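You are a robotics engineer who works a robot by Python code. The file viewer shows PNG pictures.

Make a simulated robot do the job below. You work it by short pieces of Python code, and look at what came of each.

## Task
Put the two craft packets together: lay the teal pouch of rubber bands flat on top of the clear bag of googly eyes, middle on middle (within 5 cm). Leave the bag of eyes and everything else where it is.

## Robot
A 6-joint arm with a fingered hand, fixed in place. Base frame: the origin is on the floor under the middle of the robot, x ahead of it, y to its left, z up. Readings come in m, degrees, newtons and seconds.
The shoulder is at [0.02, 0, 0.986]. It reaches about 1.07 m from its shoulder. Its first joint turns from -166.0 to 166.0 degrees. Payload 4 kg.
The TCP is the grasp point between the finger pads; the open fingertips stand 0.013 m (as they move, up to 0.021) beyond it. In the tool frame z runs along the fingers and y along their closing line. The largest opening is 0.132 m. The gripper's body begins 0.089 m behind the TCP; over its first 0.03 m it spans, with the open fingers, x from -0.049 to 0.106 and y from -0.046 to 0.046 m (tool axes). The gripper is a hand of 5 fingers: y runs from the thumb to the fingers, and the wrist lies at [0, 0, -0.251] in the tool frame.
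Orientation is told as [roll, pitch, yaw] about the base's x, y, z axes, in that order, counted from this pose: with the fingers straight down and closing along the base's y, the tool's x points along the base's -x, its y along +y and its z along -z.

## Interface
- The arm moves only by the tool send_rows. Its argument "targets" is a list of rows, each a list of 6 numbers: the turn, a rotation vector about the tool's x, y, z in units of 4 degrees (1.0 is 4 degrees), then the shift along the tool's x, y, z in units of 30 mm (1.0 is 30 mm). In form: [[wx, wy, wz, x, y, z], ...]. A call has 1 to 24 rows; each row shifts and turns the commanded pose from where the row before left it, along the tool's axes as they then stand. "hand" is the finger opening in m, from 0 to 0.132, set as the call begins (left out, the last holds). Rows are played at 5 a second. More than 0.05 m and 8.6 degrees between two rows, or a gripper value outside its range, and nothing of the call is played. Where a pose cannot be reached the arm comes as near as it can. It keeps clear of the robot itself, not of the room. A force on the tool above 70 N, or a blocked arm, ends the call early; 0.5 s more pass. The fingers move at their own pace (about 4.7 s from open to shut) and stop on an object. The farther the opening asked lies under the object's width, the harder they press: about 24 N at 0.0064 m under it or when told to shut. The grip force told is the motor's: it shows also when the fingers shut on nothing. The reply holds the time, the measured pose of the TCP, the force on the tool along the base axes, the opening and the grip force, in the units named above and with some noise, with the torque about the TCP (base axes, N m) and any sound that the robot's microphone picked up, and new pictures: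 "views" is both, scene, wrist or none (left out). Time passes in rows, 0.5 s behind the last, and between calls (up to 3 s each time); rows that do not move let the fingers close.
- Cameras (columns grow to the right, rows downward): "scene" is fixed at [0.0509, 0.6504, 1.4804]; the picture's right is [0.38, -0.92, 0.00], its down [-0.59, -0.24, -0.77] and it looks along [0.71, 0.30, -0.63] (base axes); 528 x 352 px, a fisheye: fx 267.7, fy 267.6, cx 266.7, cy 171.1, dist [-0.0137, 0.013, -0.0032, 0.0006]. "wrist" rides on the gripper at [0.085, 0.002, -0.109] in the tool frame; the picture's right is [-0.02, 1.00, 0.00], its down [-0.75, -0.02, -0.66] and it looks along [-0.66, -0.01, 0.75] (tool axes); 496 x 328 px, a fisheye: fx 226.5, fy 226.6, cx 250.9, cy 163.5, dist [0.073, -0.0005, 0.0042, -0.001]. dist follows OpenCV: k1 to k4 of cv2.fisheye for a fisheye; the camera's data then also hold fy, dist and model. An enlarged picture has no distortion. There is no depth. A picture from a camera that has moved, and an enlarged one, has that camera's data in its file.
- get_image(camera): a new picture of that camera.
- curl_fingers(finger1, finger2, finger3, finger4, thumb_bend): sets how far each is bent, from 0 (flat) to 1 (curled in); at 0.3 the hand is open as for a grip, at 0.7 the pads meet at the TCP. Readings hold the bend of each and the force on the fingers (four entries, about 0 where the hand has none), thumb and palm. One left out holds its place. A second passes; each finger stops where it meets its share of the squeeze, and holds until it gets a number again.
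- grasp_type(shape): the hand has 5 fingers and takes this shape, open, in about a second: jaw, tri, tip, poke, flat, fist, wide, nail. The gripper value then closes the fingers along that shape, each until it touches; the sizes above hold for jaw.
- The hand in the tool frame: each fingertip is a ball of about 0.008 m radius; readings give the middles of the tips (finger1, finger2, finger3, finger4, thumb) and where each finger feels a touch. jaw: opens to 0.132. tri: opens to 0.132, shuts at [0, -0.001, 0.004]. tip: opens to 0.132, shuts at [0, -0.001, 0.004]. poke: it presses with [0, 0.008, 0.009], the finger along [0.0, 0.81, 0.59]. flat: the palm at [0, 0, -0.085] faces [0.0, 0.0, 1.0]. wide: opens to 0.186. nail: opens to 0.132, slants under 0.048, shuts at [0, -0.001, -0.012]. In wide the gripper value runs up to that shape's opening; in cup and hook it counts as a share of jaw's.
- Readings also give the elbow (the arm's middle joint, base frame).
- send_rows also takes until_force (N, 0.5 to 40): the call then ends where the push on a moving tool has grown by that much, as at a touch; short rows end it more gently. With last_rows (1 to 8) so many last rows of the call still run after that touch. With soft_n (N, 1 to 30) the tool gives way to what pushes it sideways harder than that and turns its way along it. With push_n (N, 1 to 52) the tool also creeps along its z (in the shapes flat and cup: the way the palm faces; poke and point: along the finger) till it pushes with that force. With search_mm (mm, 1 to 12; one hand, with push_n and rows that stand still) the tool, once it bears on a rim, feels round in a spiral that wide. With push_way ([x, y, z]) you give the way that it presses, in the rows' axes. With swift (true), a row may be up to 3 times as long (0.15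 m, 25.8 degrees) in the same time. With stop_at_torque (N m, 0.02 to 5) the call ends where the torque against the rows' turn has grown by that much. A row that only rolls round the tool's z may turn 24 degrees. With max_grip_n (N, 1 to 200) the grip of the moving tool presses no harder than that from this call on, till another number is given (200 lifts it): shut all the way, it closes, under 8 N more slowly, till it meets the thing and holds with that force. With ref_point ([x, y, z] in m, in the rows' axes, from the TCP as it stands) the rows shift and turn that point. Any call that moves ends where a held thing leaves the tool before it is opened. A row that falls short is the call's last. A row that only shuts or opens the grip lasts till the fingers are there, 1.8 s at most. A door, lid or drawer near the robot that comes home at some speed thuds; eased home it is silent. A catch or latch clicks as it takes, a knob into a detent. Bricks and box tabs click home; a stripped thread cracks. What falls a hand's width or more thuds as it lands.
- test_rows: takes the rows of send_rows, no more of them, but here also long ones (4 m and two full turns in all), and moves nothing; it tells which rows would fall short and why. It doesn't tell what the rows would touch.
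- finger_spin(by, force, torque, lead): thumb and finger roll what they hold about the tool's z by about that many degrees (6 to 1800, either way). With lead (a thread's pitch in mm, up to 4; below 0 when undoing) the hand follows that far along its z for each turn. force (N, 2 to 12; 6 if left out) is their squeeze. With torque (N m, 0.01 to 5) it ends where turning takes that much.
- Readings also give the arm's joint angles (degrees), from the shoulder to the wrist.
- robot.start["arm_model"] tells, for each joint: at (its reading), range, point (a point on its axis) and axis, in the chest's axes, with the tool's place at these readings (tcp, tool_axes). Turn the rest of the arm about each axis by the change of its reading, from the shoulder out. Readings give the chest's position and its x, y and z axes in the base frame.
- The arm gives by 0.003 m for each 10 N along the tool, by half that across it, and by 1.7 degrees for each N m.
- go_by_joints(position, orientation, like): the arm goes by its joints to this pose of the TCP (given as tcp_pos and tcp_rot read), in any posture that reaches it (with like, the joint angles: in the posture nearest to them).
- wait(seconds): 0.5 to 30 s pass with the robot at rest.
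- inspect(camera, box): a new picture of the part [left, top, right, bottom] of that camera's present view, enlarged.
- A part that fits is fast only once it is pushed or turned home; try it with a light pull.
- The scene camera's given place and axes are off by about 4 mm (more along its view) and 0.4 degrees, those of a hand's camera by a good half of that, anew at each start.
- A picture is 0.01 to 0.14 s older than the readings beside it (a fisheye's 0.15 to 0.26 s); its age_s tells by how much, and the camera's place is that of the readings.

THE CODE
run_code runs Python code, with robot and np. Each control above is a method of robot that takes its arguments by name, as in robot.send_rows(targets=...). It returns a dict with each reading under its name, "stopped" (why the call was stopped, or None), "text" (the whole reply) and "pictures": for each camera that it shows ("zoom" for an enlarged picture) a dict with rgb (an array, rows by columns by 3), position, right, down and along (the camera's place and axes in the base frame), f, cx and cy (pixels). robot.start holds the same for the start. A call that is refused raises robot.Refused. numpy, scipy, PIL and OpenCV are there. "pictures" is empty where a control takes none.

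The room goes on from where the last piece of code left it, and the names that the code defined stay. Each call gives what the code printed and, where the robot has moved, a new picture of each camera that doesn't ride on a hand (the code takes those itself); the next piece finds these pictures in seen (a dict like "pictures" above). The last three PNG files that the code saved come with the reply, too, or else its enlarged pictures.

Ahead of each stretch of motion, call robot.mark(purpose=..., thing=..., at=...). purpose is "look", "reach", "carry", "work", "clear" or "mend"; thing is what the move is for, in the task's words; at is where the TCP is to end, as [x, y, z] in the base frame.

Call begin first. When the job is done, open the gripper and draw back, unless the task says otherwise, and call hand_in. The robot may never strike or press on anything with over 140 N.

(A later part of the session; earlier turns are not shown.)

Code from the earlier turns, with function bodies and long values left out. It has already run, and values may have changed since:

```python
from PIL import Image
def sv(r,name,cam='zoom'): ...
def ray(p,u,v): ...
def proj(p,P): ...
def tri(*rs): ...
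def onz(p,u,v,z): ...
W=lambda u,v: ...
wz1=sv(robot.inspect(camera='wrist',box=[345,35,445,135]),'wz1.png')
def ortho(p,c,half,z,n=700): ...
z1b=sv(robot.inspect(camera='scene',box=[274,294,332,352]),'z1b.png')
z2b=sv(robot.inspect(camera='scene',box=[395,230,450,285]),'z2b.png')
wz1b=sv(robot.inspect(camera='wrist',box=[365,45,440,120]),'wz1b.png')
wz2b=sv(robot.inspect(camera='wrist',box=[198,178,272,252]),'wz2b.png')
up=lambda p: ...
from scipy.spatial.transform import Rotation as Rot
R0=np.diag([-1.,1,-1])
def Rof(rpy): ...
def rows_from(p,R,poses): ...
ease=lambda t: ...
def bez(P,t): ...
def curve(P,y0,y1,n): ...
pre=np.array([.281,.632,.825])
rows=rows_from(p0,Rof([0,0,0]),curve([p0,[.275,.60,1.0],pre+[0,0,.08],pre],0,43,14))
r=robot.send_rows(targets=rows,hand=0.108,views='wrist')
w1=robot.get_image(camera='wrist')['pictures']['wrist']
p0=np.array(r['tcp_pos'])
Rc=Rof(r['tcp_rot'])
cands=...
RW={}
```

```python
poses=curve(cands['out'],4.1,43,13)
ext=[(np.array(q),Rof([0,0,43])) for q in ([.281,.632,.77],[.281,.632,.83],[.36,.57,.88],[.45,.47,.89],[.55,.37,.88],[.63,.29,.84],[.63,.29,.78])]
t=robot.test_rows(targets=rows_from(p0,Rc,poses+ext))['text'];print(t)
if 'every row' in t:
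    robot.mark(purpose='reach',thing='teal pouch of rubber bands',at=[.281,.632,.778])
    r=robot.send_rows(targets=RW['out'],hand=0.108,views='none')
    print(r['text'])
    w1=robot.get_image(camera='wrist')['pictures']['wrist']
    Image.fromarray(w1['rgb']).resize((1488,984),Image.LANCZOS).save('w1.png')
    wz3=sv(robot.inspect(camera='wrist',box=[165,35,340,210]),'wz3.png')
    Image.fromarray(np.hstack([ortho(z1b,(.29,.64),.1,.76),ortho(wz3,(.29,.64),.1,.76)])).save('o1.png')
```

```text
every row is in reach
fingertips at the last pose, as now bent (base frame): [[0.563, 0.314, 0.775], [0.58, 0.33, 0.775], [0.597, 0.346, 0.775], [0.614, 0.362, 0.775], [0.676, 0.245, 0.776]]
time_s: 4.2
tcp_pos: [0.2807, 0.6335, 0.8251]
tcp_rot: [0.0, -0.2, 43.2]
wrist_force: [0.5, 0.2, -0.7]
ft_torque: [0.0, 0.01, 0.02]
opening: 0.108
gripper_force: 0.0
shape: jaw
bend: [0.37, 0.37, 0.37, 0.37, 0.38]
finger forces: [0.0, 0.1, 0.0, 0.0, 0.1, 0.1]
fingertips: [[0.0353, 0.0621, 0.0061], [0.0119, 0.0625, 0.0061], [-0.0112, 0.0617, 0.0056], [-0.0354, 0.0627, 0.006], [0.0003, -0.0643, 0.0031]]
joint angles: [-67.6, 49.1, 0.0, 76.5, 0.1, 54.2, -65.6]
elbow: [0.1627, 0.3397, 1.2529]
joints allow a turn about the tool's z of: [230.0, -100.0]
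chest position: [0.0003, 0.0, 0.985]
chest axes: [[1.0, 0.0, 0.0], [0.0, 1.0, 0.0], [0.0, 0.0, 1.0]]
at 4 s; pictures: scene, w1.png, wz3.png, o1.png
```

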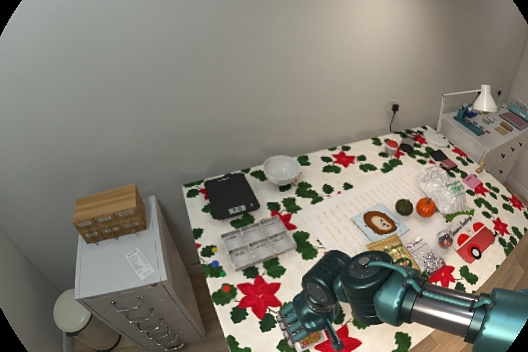

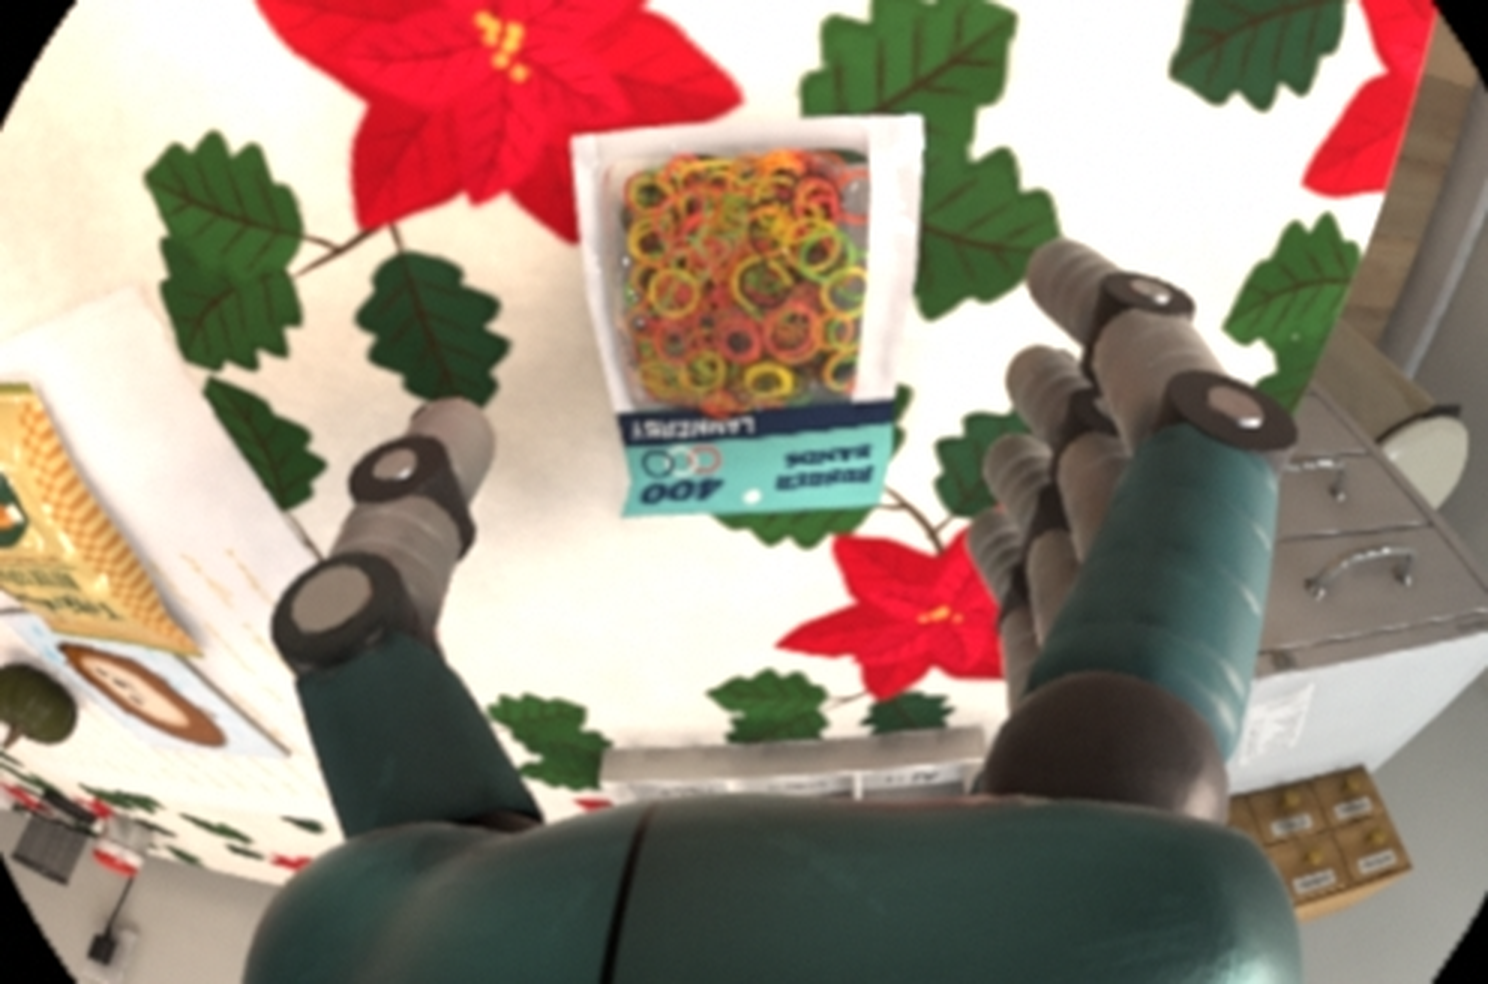

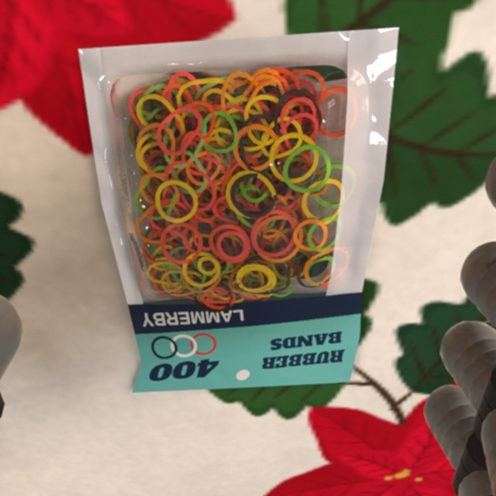

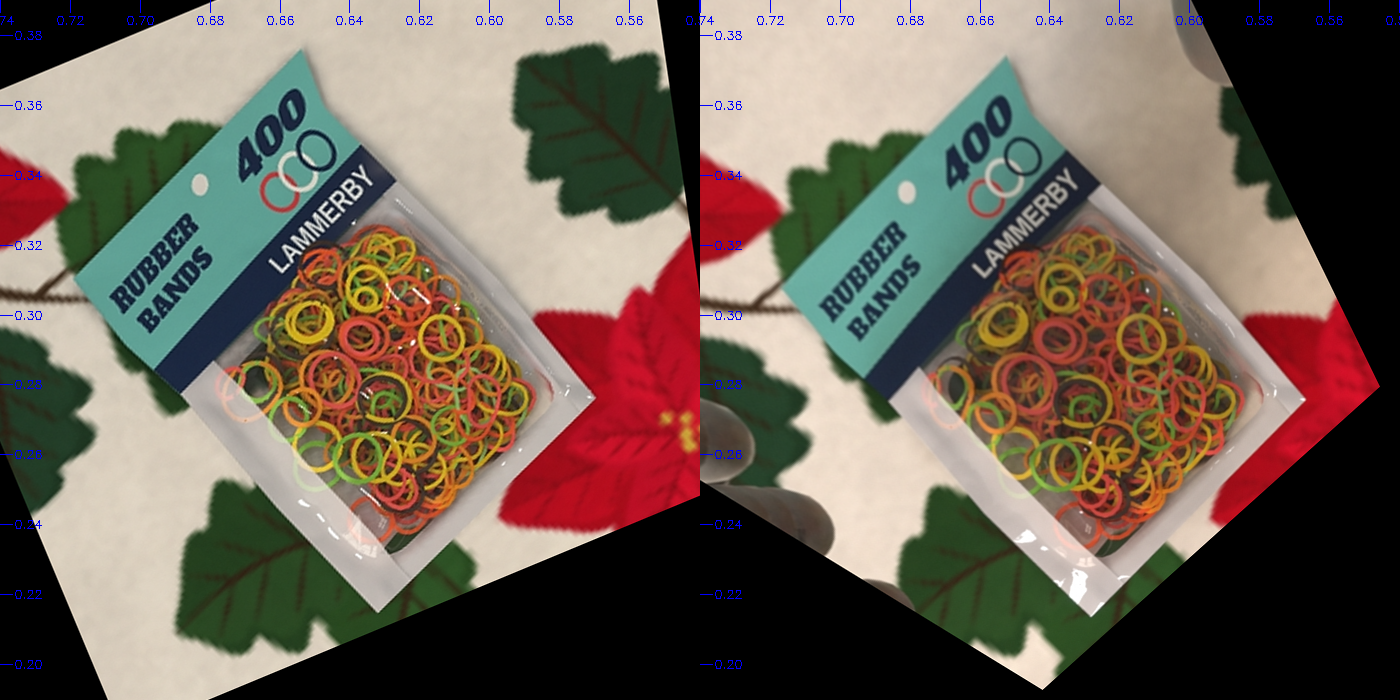

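```python
p=np.array(r['tcp_pos']);Rc=Rof(r['tcp_rot'])
B=lambda u,v:ray(wz1b,(u-900+.5)*496/900-.5,(v+.5)*496/900-.5)
for n,a,b in [('corner',(1444,178),(399,27)),('corner2',(1005,507),(79,49)),('hole',(1379,745),(243,375)),('navy',(1550,499),(362,291)),('top',(1594,637),(351,381)),('yellow ring',(1208,581),(176,201)),('red ring',(1309,573),(231,243)),('yel2',(1369,592),(256,277)),('branch',(1718,617),(405,418))]:
    P,e=tri(B(*a),ray(wz3,*b));print(n,P.round(4),e,(Rc.T@(P-p)).round(4))
print(tri(ray(wz1,65,257),ray(w1,503/3-.33,42/3-.33)))
for uv in [(79,49),(93,155),(106,235),(128,305),(399,27),(389,160),(378,220),(362,291)]:
    print(uv,(Rc.T@(onz(wz3,*uv,.762)-p)).round(4))
```

```text
corner [0.2119 0.6275 0.7657] [0.002, 0.002] [0.0545 0.0428 0.0592]
corner2 [0.2731 0.5673 0.7646] [0.001, 0.001] [ 0.0511 -0.043   0.0604]
hole [0.3266 0.6735 0.7734] [0.0003, 0.0003] [-0.0606 -0.0023  0.0519]
navy [0.2677 0.6731 0.7806] [0.0006, 0.0006] [-0.0174  0.0378  0.0445]
top [0.2971 0.7008 0.7809] [0.0004, 0.0004] [-0.0579  0.0378  0.0444]
yellow ring [0.2842 0.6096 0.7793] [0.0005, 0.0005] [ 0.0139 -0.0198  0.0458]
red ring [0.2826 0.6297 0.7811] [0.0008, 0.0008] [ 0.0014 -0.004   0.044 ]
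yel2 [0.2852 0.642  0.7846] [0.0004, 0.0004] [-0.009   0.0031  0.0406]
branch [0.2999 0.7413 0.7689] [0.0018, 0.0018] [-0.0876  0.0654  0.0565]
(array([0.2647722 , 0.5393612 , 0.76153187]), [0.0013, 0.0013])
(79, 49) [ 0.0498 -0.0444  0.0629]
(93, 155) [ 0.0211 -0.0463  0.063 ]
(106, 235) [-0.0058 -0.0472  0.0631]
(128, 305) [-0.0345 -0.0443  0.0632]
(399, 27) [0.0531 0.0418 0.0629]
(389, 160) [0.0175 0.0444 0.063 ]
(378, 220) [-0.0024  0.0438  0.0631]
(362, 291) [-0.0303  0.0418  0.0632]
at 4 s; pictures: none, as the robot has not moved
```

```python
robot.mark(purpose='reach',thing='teal pouch of rubber bands',at=[.281,.633,.774])
Rg=Rof([0,0,43.2])@Rot.from_rotvec([-1.1,0,0],degrees=True).as_matrix()
zs=list(np.arange(.820,.784,-.005))+list(np.arange(.783,.764,-.002))
rows=rows_from(p,Rc,[(np.array([.281,.633,z]),Rg) for z in zs])
r=robot.send_rows(targets=rows,until_force=3,views='none');print(r['text'])
def wshot(name='w.png'):
    w=robot.get_image(camera='wrist')['pictures']['wrist']
    Image.fromarray(w['rgb']).resize((1488,984),Image.LANCZOS).save(name);return w
w2=wshot()
```

```text
time_s: 7.9
tcp_pos: [0.2821, 0.6335, 0.7746]
tcp_rot: [1.1, -0.1, 43.1]
wrist_force: [0.1, 0.6, -0.7]
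ft_torque: [-0.03, 0.01, 0.01]
opening: 0.1079
gripper_force: 0.1
shape: jaw
bend: [0.37, 0.37, 0.37, 0.37, 0.38]
finger forces: [0.0, 0.0, 0.1, 0.0, 0.4, 0.0]
fingertips: [[0.0353, 0.0621, 0.0061], [0.0119, 0.0625, 0.0061], [-0.0112, 0.0617, 0.0056], [-0.0354, 0.0627, 0.006], [0.0003, -0.0643, 0.0031]]
joint angles: [-67.0, 52.7, 0.0, 78.2, -1.5, 48.6, -65.1]
elbow: [0.172, 0.3585, 1.23]
joints allow a turn about the tool's z of: [230.0, -100.0]
chest position: [0.0003, 0.0, 0.985]
chest axes: [[1.0, 0.0, 0.0], [0.0, 1.0, 0.0], [0.0, 0.0, 1.0]]
stopped in row 16: the force on the tool changed by as much as was asked; the commanded pose now lies on the row's line, as far along as the tool got
at 8 s; pictures: scene, w.png
```

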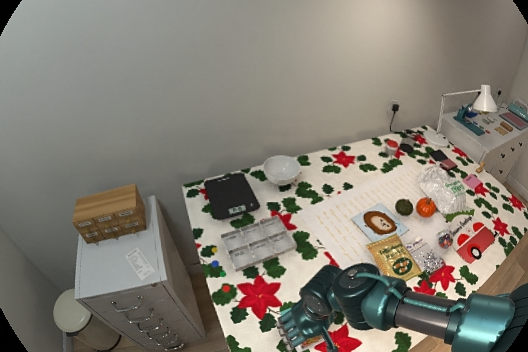

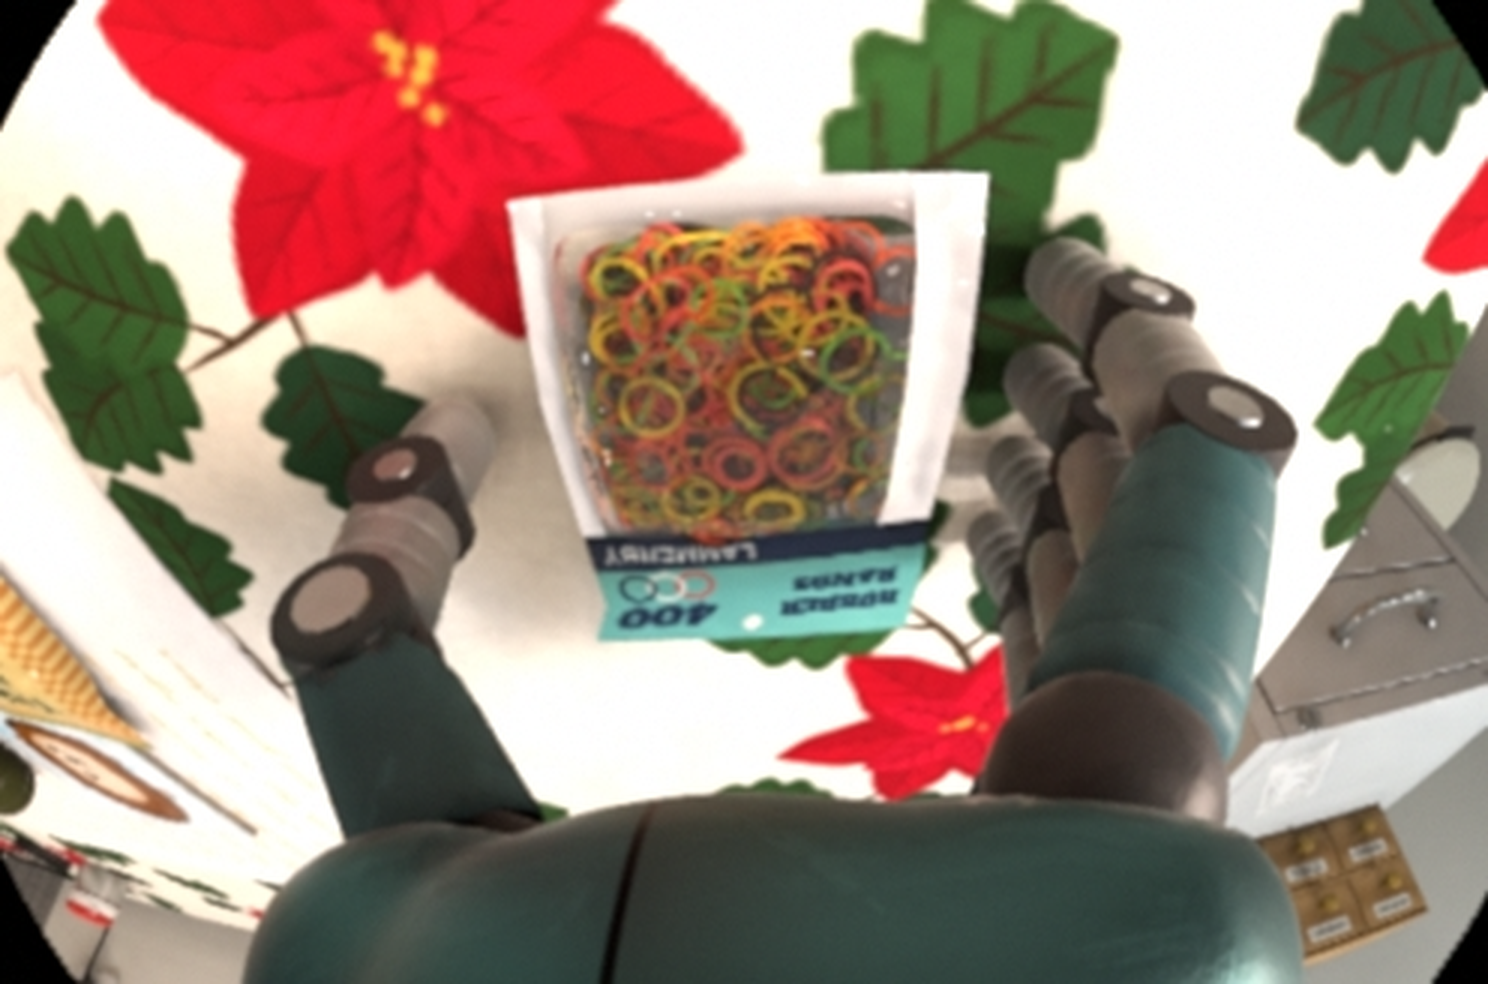

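```python
robot.mark(purpose='reach',thing='teal pouch of rubber bands',at=[.282,.633,.775])
r=robot.send_rows(targets=[[0]*6]*8,hand=0.04,max_grip_n=8,push_n=2,views='none');print(r['text'])
w3=wshot()
```

```text
time_s: 11.3
tcp_pos: [0.2817, 0.6326, 0.775]
tcp_rot: [1.0, -0.1, 43.1]
wrist_force: [-0.7, -0.5, 1.0]
mean force: [-0.29, 0.3, 1.82]
ft_torque: [-0.02, 0.01, 0.02]
opening: 0.0333
gripper_force: 0.5
shape: jaw
bend: [0.64, 0.63, 0.63, 0.64, 0.57]
finger forces: [0.0, 0.0, 0.0, 0.0, 0.7, 0.0]
fingertips: [[0.0354, 0.0185, 0.0054], [0.0127, 0.019, 0.0046], [-0.0119, 0.0193, 0.0052], [-0.0348, 0.0188, 0.0047], [-0.0001, -0.0309, 0.0033]]
touch: [-, -, -, -, [0.0011, -0.034, 0.0136]]
joint angles: [-67.0, 52.7, 0.0, 78.1, -1.4, 48.7, -65.1]
elbow: [0.172, 0.3585, 1.23]
joints allow a turn about the tool's z of: [230.0, -100.0]
chest position: [0.0003, 0.0, 0.985]
chest axes: [[1.0, 0.0, 0.0], [0.0, 1.0, 0.0], [0.0, 0.0, 1.0]]
at 12 s; pictures: scene, w.png
```

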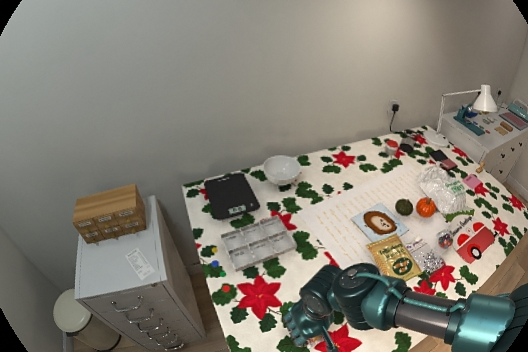

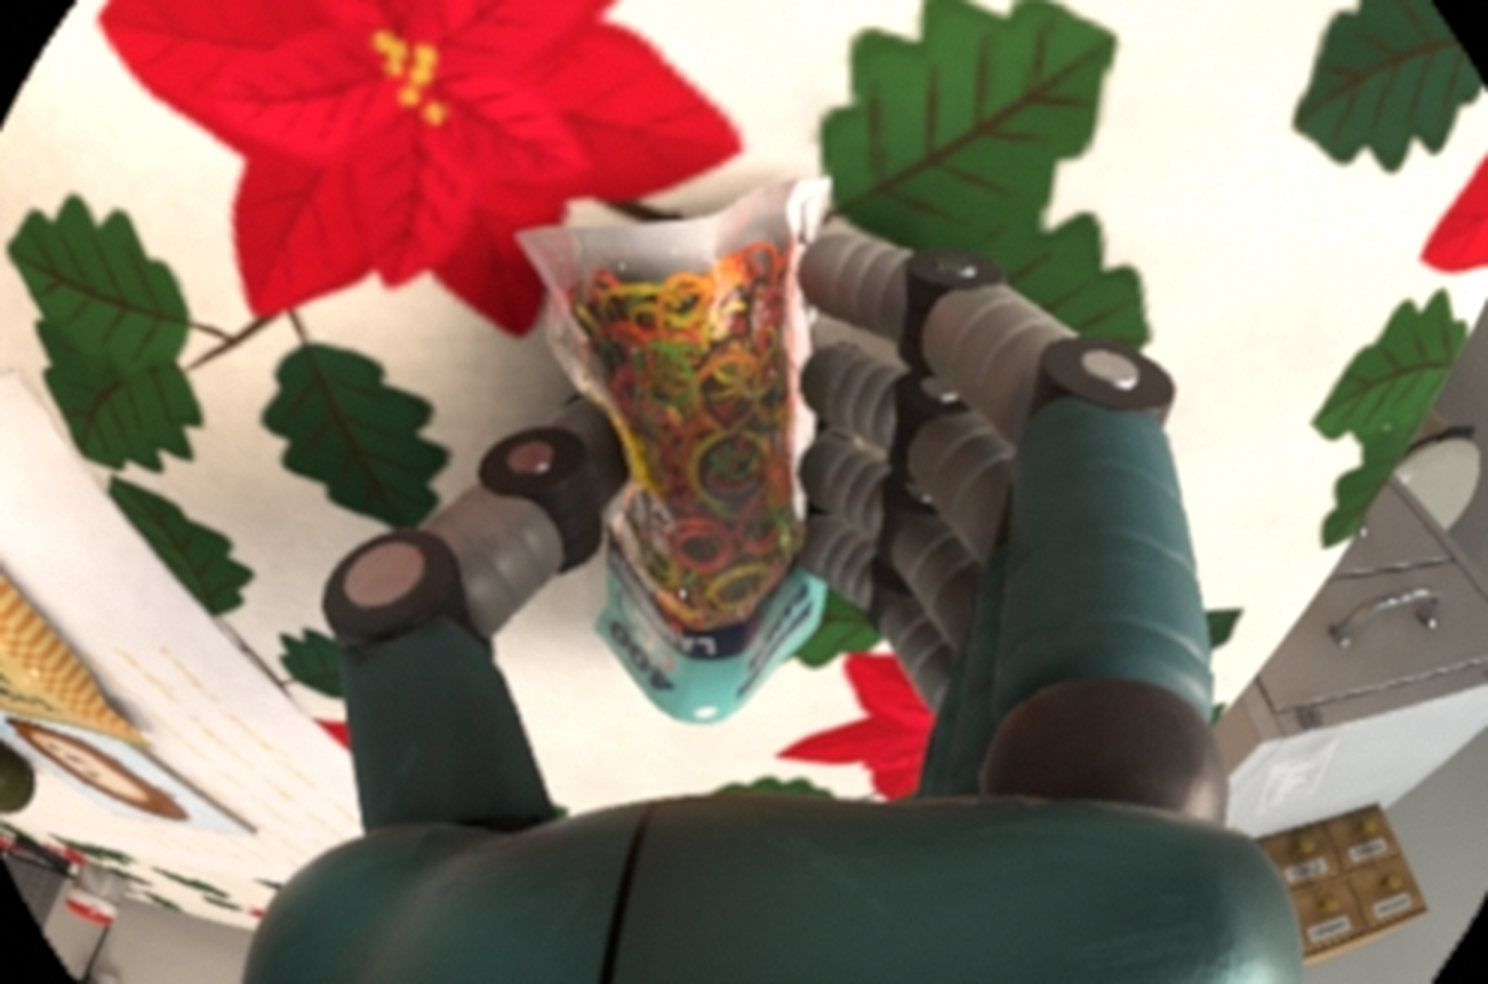

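```python
a=robot.inspect(camera='wrist',box=[140,45,340,245]);print(a['text']);a=a['pictures']['zoom']
b=robot.inspect(camera='scene',box=[274,294,332,352])['pictures']['zoom']
Image.fromarray(np.hstack([up(a),up(b)])).save('a.png')
```

```text
2.17 times; it has an f, cx and cy of its own
at 15 s; pictures: a.png
```

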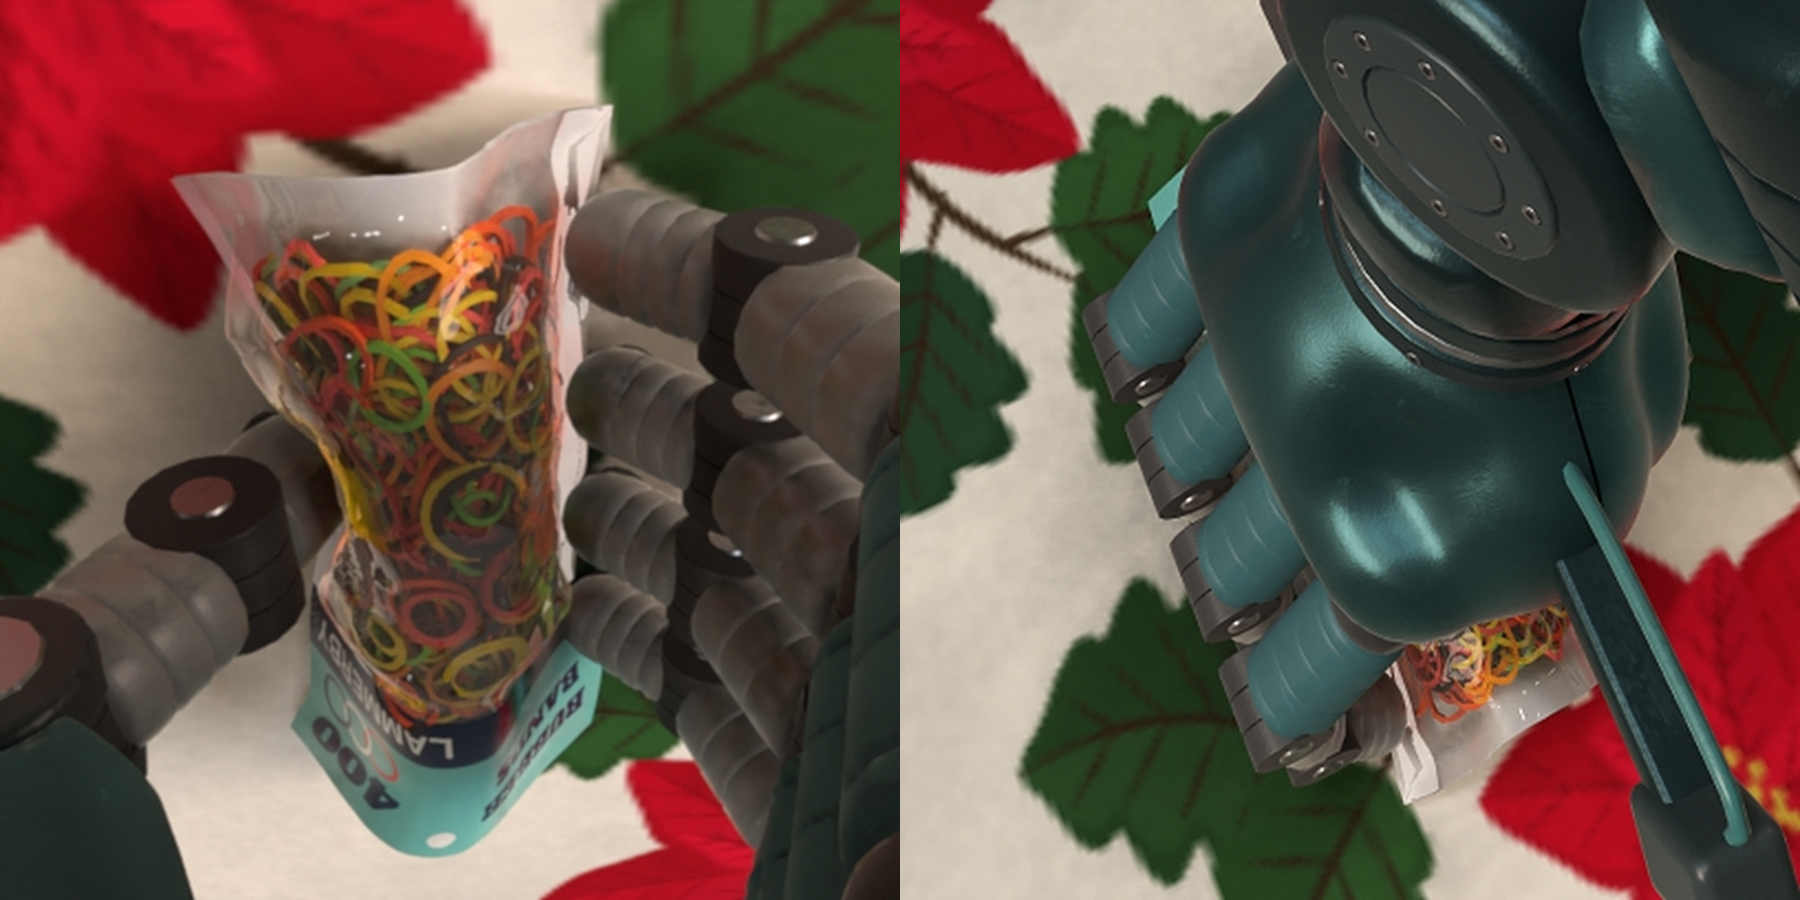

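```python
robot.mark(purpose='carry',thing='teal pouch of rubber bands',at=[.282,.633,.815])
p=np.array(r['tcp_pos']);Rc=Rof(r['tcp_rot'])
rows=rows_from(p,Rc,[(p+[0,0,d],Rc) for d in (.003,.009,.017,.026,.034,.04)])
r=robot.send_rows(targets=rows,views='none');print(r['text'])
a2=robot.inspect(camera='wrist',box=[140,45,340,245])['pictures']['zoom']
Image.fromarray(np.hstack([up(a),up(a2)])).save('a.png')
```

```text
time_s: 16.5
tcp_pos: [0.2817, 0.6336, 0.8148]
tcp_rot: [1.1, 0.0, 43.2]
wrist_force: [0.9, 0.4, -0.7]
ft_torque: [0.04, -0.01, -0.01]
opening: 0.0339
gripper_force: 0.7
shape: jaw
bend: [0.64, 0.63, 0.63, 0.64, 0.57]
finger forces: [0.1, 0.1, 0.0, 0.1, 0.0, 0.0]
fingertips: [[0.0354, 0.0185, 0.0054], [0.0127, 0.019, 0.0046], [-0.0119, 0.0193, 0.0052], [-0.0348, 0.0188, 0.0047], [-0.0005, -0.0318, 0.0031]]
joint angles: [-66.9, 49.7, 0.0, 77.3, -1.7, 52.4, -64.9]
elbow: [0.1668, 0.3414, 1.2476]
joints allow a turn about the tool's z of: [230.0, -100.0]
chest position: [0.0003, 0.0, 0.985]
chest axes: [[1.0, 0.0, 0.0], [0.0, 1.0, 0.0], [0.0, 0.0, 1.0]]
at 17 s; pictures: scene, a.png
```

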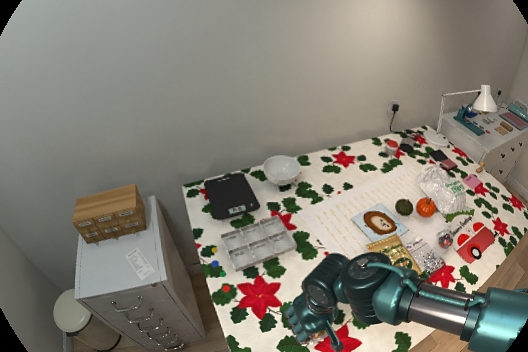

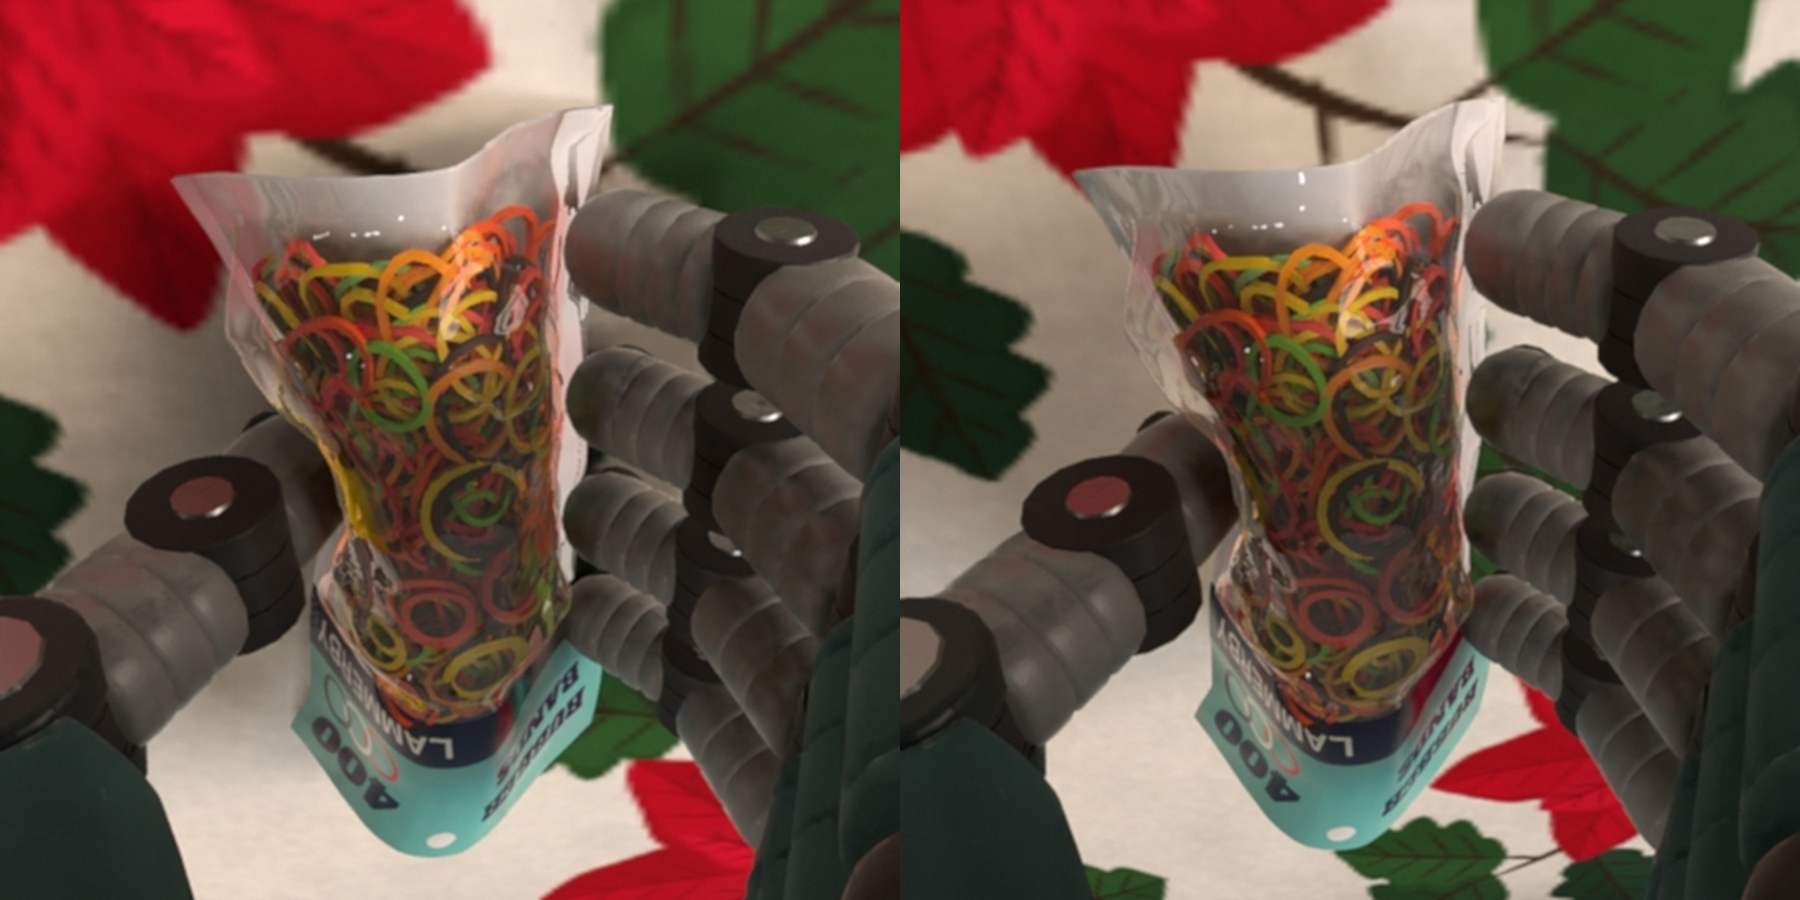

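```python
S2=lambda u,v:ray(z2b,(u+.5)*528/900-.5,(v+.5)*528/900-.5)
W2=lambda u,v:ray(wz2b,(u-900+.5)*496/900-.5,(v+.5)*496/900-.5)
C=np.array([.644,.306,.7615]);U=np.array([.7071,.7071,0]);V=np.array([-.7071,.7071,0])
for n,s,w in [('jar c',(716,245),(1072,698)),('orange',(718,265),(1087,711)),('teal',(654,250),(1148,694)),('red',(680,289),(1114,655)),('grey',(729,316),(1055,643)),('lid',(652,160),(1165,790)),('toffee corner',(434,606),(1376,217)),('toffee',(170,450),(1750,330)),('eye red',(645,511),(1133,398)),('eye white',(587,400),(1197,487)),('eye blue',(521,340),(1265,520)),('bag c1',(550,678),(1237,183)),('bag c2',(327,139),(1495,643)),('bag c3',(776,560),(974,385)),('flower',(744,667),(1000,263)),('zig',(224,343),(1620,410)),('zig2',(441,247),(1347,576))]:
    P,e=tri(S2(*s),W2(*w));d=P-C;print(n,P.round(3),e,'long %.3f side %.3f h %.3f'%(d@U,d@V,d[2]))
o,d1=S2(586,260);_,d2=S2(848,260);print('jar dia',np.arccos(d1@d2)*1.04)
```

```text
jar c [0.705 0.234 0.795] [0.0014, 0.0014] long -0.007 side -0.094 h 0.033
orange [0.684 0.243 0.81 ] [0.0005, 0.0005] long -0.016 side -0.072 h 0.049
teal [0.689 0.256 0.803] [0.0004, 0.0004] long -0.003 side -0.068 h 0.041
red [0.681 0.248 0.797] [0.0006, 0.0006] long -0.014 side -0.067 h 0.036
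grey [0.678 0.235 0.796] [0.0003, 0.0003] long -0.026 side -0.074 h 0.035
lid [0.717 0.257 0.812] [0.0012, 0.0012] long 0.017 side -0.086 h 0.051
toffee corner [0.564 0.315 0.767] [0.0002, 0.0002] long -0.051 side 0.063 h 0.006
toffee [0.568 0.392 0.793] [0.0007, 0.0007] long 0.007 side 0.114 h 0.032
eye red [0.613 0.259 0.776] [0.0003, 0.0003] long -0.056 side -0.011 h 0.015
eye white [0.646 0.269 0.777] [0.0006, 0.0006] long -0.025 side -0.028 h 0.015
eye blue [0.664 0.283 0.773] [0.0004, 0.0004] long -0.002 side -0.031 h 0.011
bag c1 [0.554 0.286 0.766] [0.0002, 0.0002] long -0.077 side 0.050 h 0.005
bag c2 [0.724 0.333 0.771] [0.0025, 0.0025] long 0.075 side -0.037 h 0.010
bag c3 [0.615 0.223 0.77 ] [0.0001, 0.0001] long -0.079 side -0.039 h 0.009
flower [0.581 0.233 0.763] [0.0004, 0.0004] long -0.096 side -0.007 h 0.002
zig [0.633 0.365 0.766] [0.0006, 0.0006] long 0.034 side 0.050 h 0.005
zig2 [0.697 0.299 0.767] [0.0007, 0.0007] long 0.033 side -0.043 h 0.006
jar dia 0.06461931671369835
at 17 s; pictures: none, as the robot has not moved
```

```python
def tool_pt(w,pos,rot,u,v,x):
    o,d=ray(w,(u+.5)/3-.5,(v+.5)/3-.5);R=Rof(rot);o=R.T@(o-np.array(pos));d=R.T@d
    return (o+d*(x-o[0])/d[0]).round(4)
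for n,uv in [('dist',(393,463)),('dist out',(348,478)),('prox',(330,597)),('prox out',(273,625)),('tip',(455,435))]: print(.108,n,tool_pt(w2,[0.2821, 0.6335, 0.7746],[1.1,-.1,43.1],*uv,0 if n=='tip' else .011))
for n,uv in [('dist',(530,457)),('dist out',(480,468)),('prox',(383,573)),('prox out',(323,600))]: print(.034,n,tool_pt(w3,[0.2817, 0.6326, 0.775],[1.,-.1,43.1],*uv,.011))
for n,uv in [('dist',(1150,291)),('dist out',(1195,300)),('prox out',(1297,430))]: print('f .108',n,tool_pt(w2,[0.2821, 0.6335, 0.7746],[1.1,-.1,43.1],*uv,.045))
```

```text
0.108 dist [ 0.011  -0.0699 -0.0148]
0.108 dist out [ 0.011  -0.0782 -0.019 ]
0.108 prox [ 0.011  -0.0673 -0.0485]
0.108 prox out [ 0.011  -0.0755 -0.0547]
0.108 tip [ 0.     -0.0685  0.0089]
0.034 dist [ 0.011  -0.0416 -0.0133]
0.034 dist out [ 0.011  -0.0506 -0.0161]
0.034 prox [ 0.011  -0.0597 -0.0422]
0.034 prox out [ 0.011  -0.0685 -0.0482]
f .108 dist [ 0.045   0.0628 -0.0167]
f .108 dist out [ 0.045   0.0703 -0.0188]
f .108 prox out [ 0.045   0.0651 -0.0539]
at 17 s; pictures: none, as the robot has not moved
```

```python
p=np.array(r['tcp_pos']);Rc=Rof(r['tcp_rot'])
ab=np.array([.6263,.3011,.828])
rows=rows_from(p,Rc,curve([p,p+[.03,-.03,.085],ab+[-.03,.03,.075],ab],43.2,43,22))
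t=robot.test_rows(targets=rows)['text'];print(t,np.abs(rows).max(0))
if 'every row' in t:
    robot.mark(purpose='carry',thing='teal pouch of rubber bands',at=[.626,.301,.793])
    r=robot.send_rows(targets=rows,views='none');print(r['text'])
    w4=wshot()
    a3=robot.inspect(camera='wrist',box=[90,15,350,275])['pictures']['zoom']
    b3=robot.inspect(camera='scene',box=[385,215,460,290])['pictures']['zoom']
    Image.fromarray(np.hstack([up(a3),up(b3)])).save('a.png')
```

```text
every row is in reach
fingertips at the last pose, as now bent (base frame): [[0.588, 0.289, 0.821], [0.605, 0.306, 0.821], [0.622, 0.322, 0.821], [0.639, 0.338, 0.821], [0.648, 0.276, 0.823]] [2.75000000e-01 2.88484174e-06 3.39969947e-03 6.07050603e-02
 1.14963654e+00 3.26467294e-01]
time_s: 24.6
tcp_pos: [0.6273, 0.2992, 0.8252]
tcp_rot: [0.2, -0.1, 43.2]
wrist_force: [-0.8, 0.1, -0.1]
ft_torque: [-0.02, -0.03, -0.03]
opening: 0.0339
gripper_force: 0.7
shape: jaw
bend: [0.64, 0.63, 0.63, 0.64, 0.57]
finger forces: [0.0, 0.0, 0.1, 0.1, 0.1, 0.0]
fingertips: [[0.0354, 0.0185, 0.0054], [0.0127, 0.019, 0.0046], [-0.0119, 0.0193, 0.0052], [-0.0348, 0.0188, 0.0047], [-0.0005, -0.0318, 0.0031]]
joint angles: [-26.2, 48.3, 0.0, 78.4, -0.3, 53.3, -106.7]
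elbow: [0.3484, 0.1612, 1.2594]
joints allow a turn about the tool's z of: [280.0, -60.0]
chest position: [0.0003, 0.0, 0.985]
chest axes: [[1.0, 0.0, 0.0], [0.0, 1.0, 0.0], [0.0, 0.0, 1.0]]
at 26 s; pictures: scene, w.png, a.png
```

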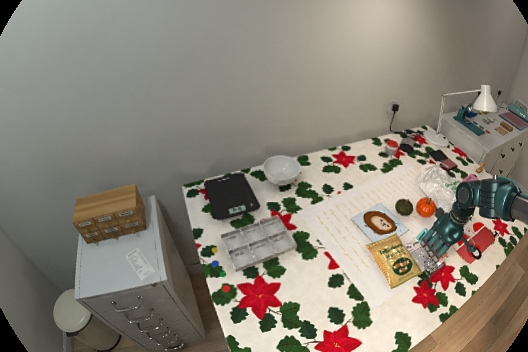

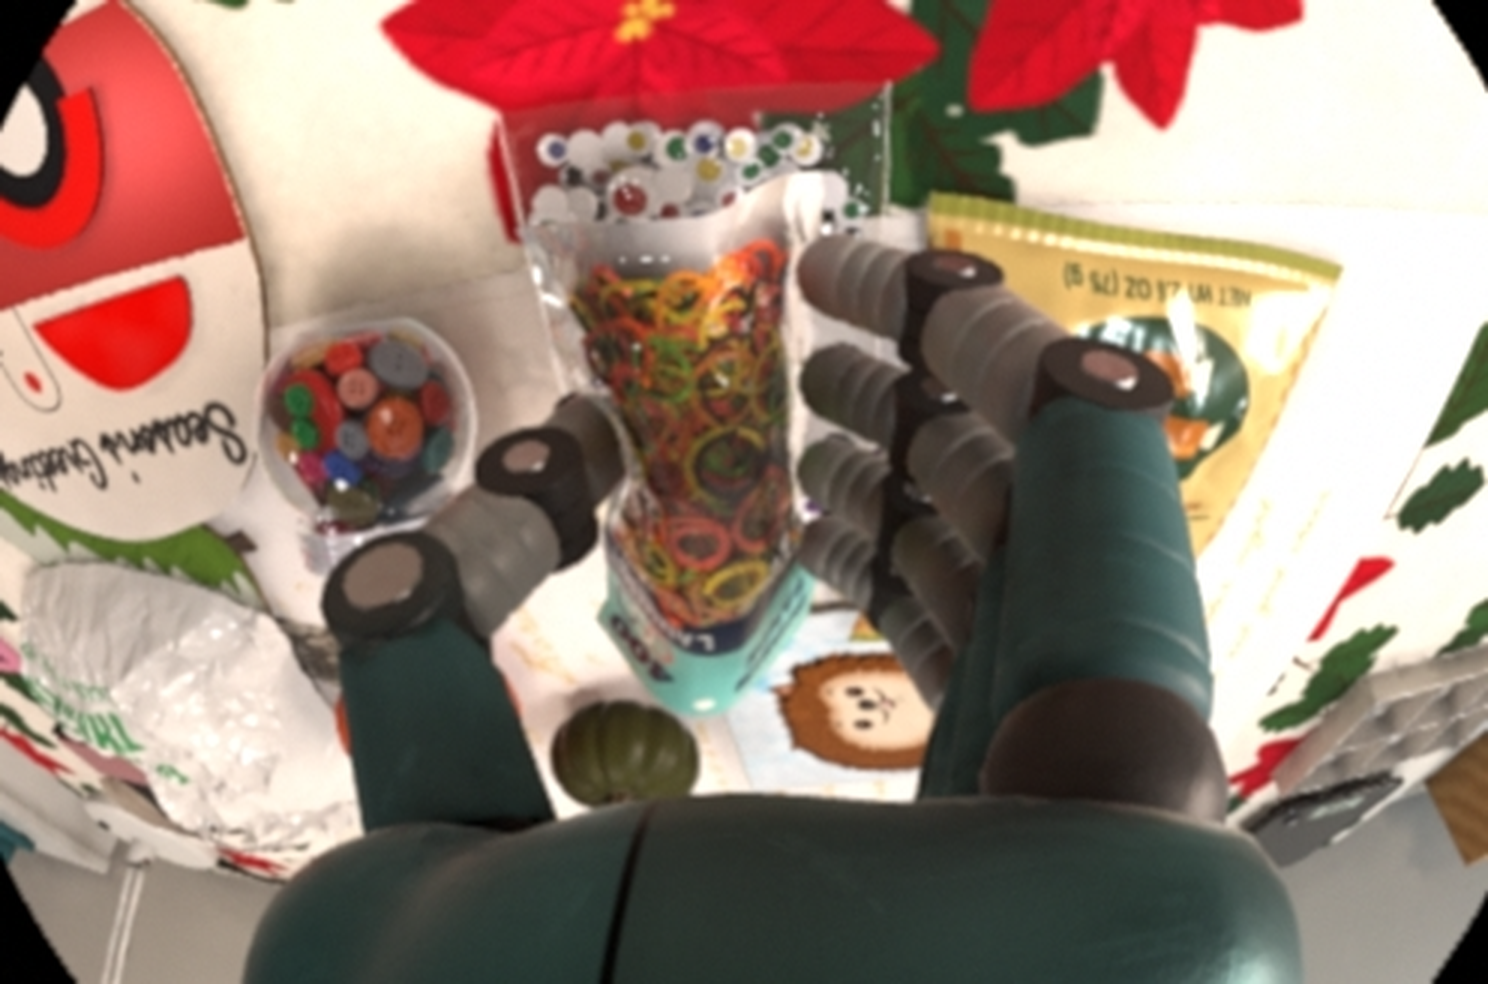

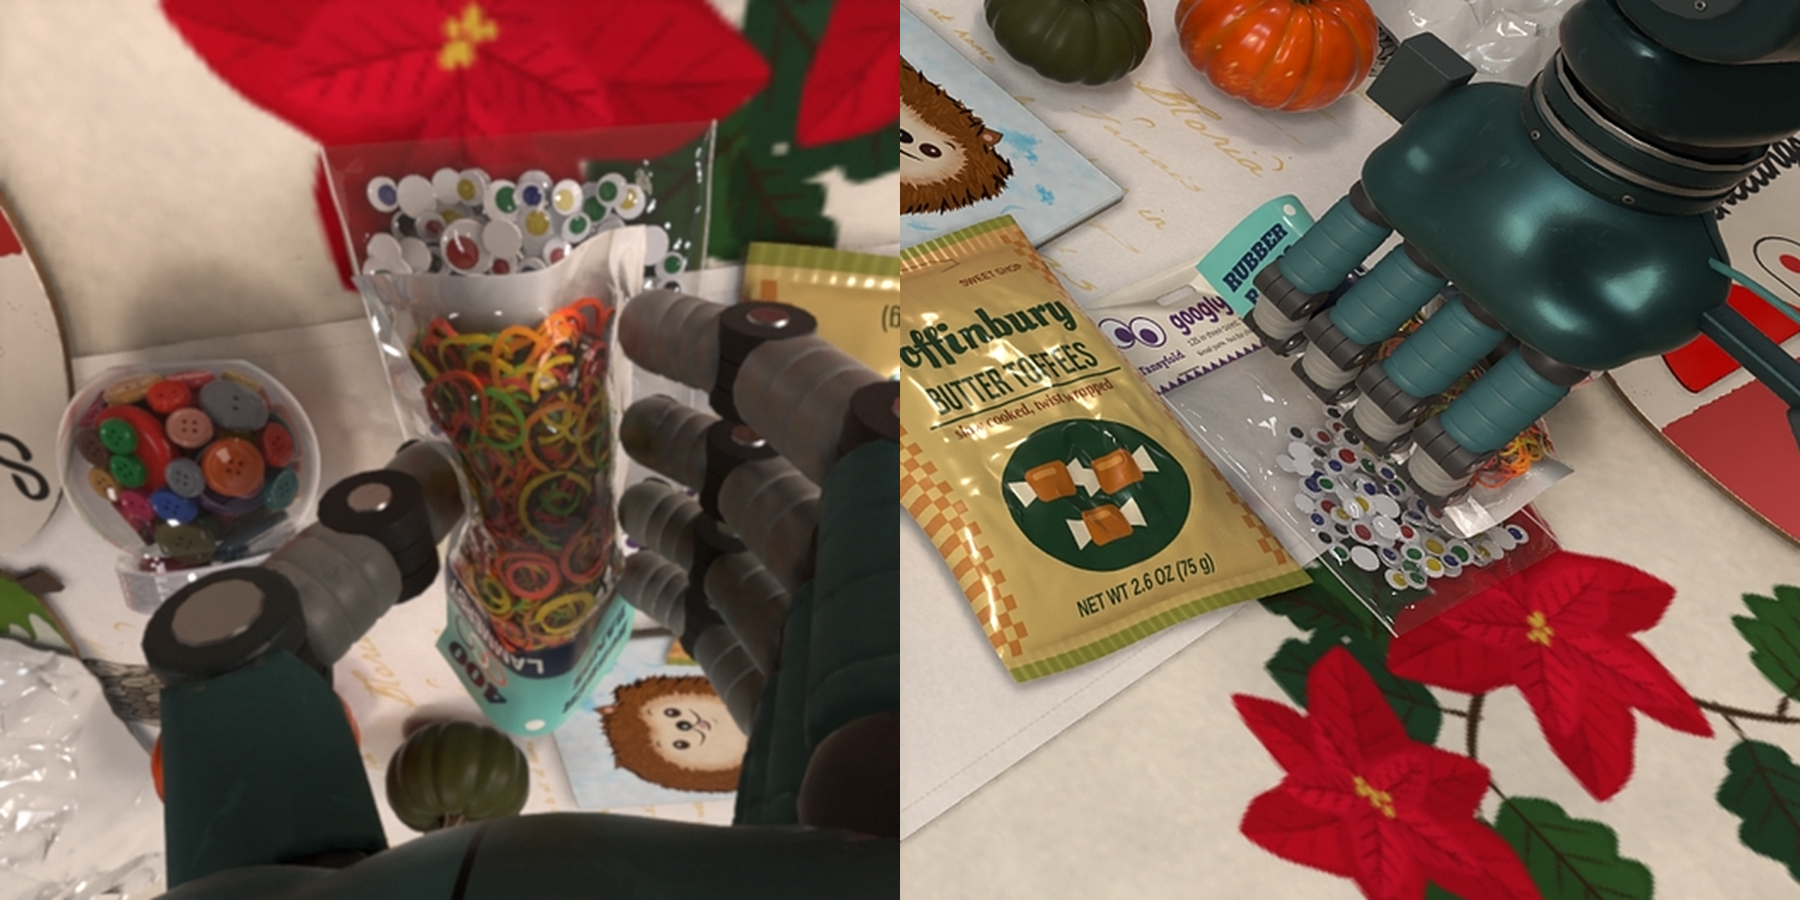

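```python
p=np.array(r['tcp_pos']);Rc=Rof(r['tcp_rot'])
W4=lambda u,v:ray(w4,(u+.5)/3-.5,(v+.5)/3-.5)
for n,s,w in [('jar c',(716,245),(366,424)),('orange',(718,265),(395,427)),('eye red',(645,511),(629,198)),('c1',(550,678),(890,82)),('c3',(776,560),(499,114)),('toffee',(434,606),(930,194)),('flower',(744,667),(640,14))]:
    P,e=tri(S2(*s),W4(*w));print(n,P.round(3),e,(Rc.T@(P-p)).round(3))
for n,uv,z in [('c1',(890,82),.764),('c3',(499,114),.767),('jar',(366,424),.792),('toffee',(930,194),.766)]:
    o,d=W4(*uv);P=o+d*(z-o[2])/d[2];print(n,P.round(3),(Rc.T@(P-p)).round(3),np.linalg.norm(P-o))
print(np.arccos(W4(257,424)[1]@W4(477,424)[1])/2)
print(w4['position']-Rc@np.array([.085,.002,-.109]))
```

```text
jar c [0.713 0.229 0.789] [0.0003, 0.0003] [-0.014 -0.11   0.036]
orange [0.694 0.237 0.802] [0.0011, 0.0011] [-0.006 -0.091  0.023]
eye red [0.621 0.253 0.767] [0.0004, 0.0004] [ 0.036 -0.03   0.058]
c1 [0.558 0.283 0.759] [0.0005, 0.0005] [0.062 0.035 0.066]
c3 [0.628 0.213 0.754] [0.0004, 0.0004] [ 0.058 -0.064  0.071]
toffee [0.57  0.311 0.759] [0.0003, 0.0003] [0.034 0.047 0.066]
flower [0.587 0.228 0.754] [0.0007, 0.0007] [ 0.079 -0.025  0.071]
c1 [0.558 0.281 0.764] [0.063 0.034 0.061] 0.17476081618813424
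c3 [0.624 0.215 0.767] [ 0.06  -0.059  0.058] 0.17980749726997328
jar [0.71  0.229 0.792] [-0.012 -0.108  0.033] 0.2041688077168201
toffee [0.57  0.308 0.766] [0.036 0.045 0.059] 0.18084429562182644
0.151029103517125
[0.62710956 0.29943608 0.8254422 ]
at 26 s; pictures: none, as the robot has not moved
```

```python
goal=p+Rc@np.array([-.002,-.003,0]);goal[2]=.791
robot.mark(purpose='carry',thing='teal pouch of rubber bands',at=[float(x) for x in goal])
n=8
rows=rows_from(p,Rc,[(p+(goal-p)*(i/n),Rof([0,0,43.2+1.0*i/n])) for i in range(1,n+1)])
r=robot.send_rows(targets=rows,until_force=2.5,views='none');print(r['text'])
def look():
    a=robot.inspect(camera='wrist',box=[90,15,350,275])['pictures']['zoom']
    b=robot.inspect(camera='scene',box=[395,230,450,285])['pictures']['zoom']
    Image.fromarray(np.hstack([up(a),up(b)])).save('a.png');return a,b
a4,b4=look()
```

```text
time_s: 27.8
tcp_pos: [0.6289, 0.2985, 0.792]
tcp_rot: [-0.2, 0.0, 43.6]
wrist_force: [-0.6, 0.5, 0.2]
ft_torque: [0.03, 0.01, -0.02]
opening: 0.0339
gripper_force: 0.5
shape: jaw
bend: [0.64, 0.63, 0.63, 0.64, 0.57]
finger forces: [0.0, 0.1, 0.1, 0.1, 0.0, 0.1]
fingertips: [[0.0354, 0.0185, 0.0054], [0.0127, 0.019, 0.0046], [-0.0119, 0.0193, 0.0052], [-0.0348, 0.0188, 0.0047], [-0.0005, -0.0318, 0.0031]]
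joint angles: [-26.3, 50.9, 0.0, 78.9, 0.5, 50.1, -107.7]
elbow: [0.3601, 0.1654, 1.2395]
joints allow a turn about the tool's z of: [280.0, -60.0]
chest position: [0.0003, 0.0, 0.985]
chest axes: [[1.0, 0.0, 0.0], [0.0, 1.0, 0.0], [0.0, 0.0, 1.0]]
at 28 s; pictures: scene, a.png
```

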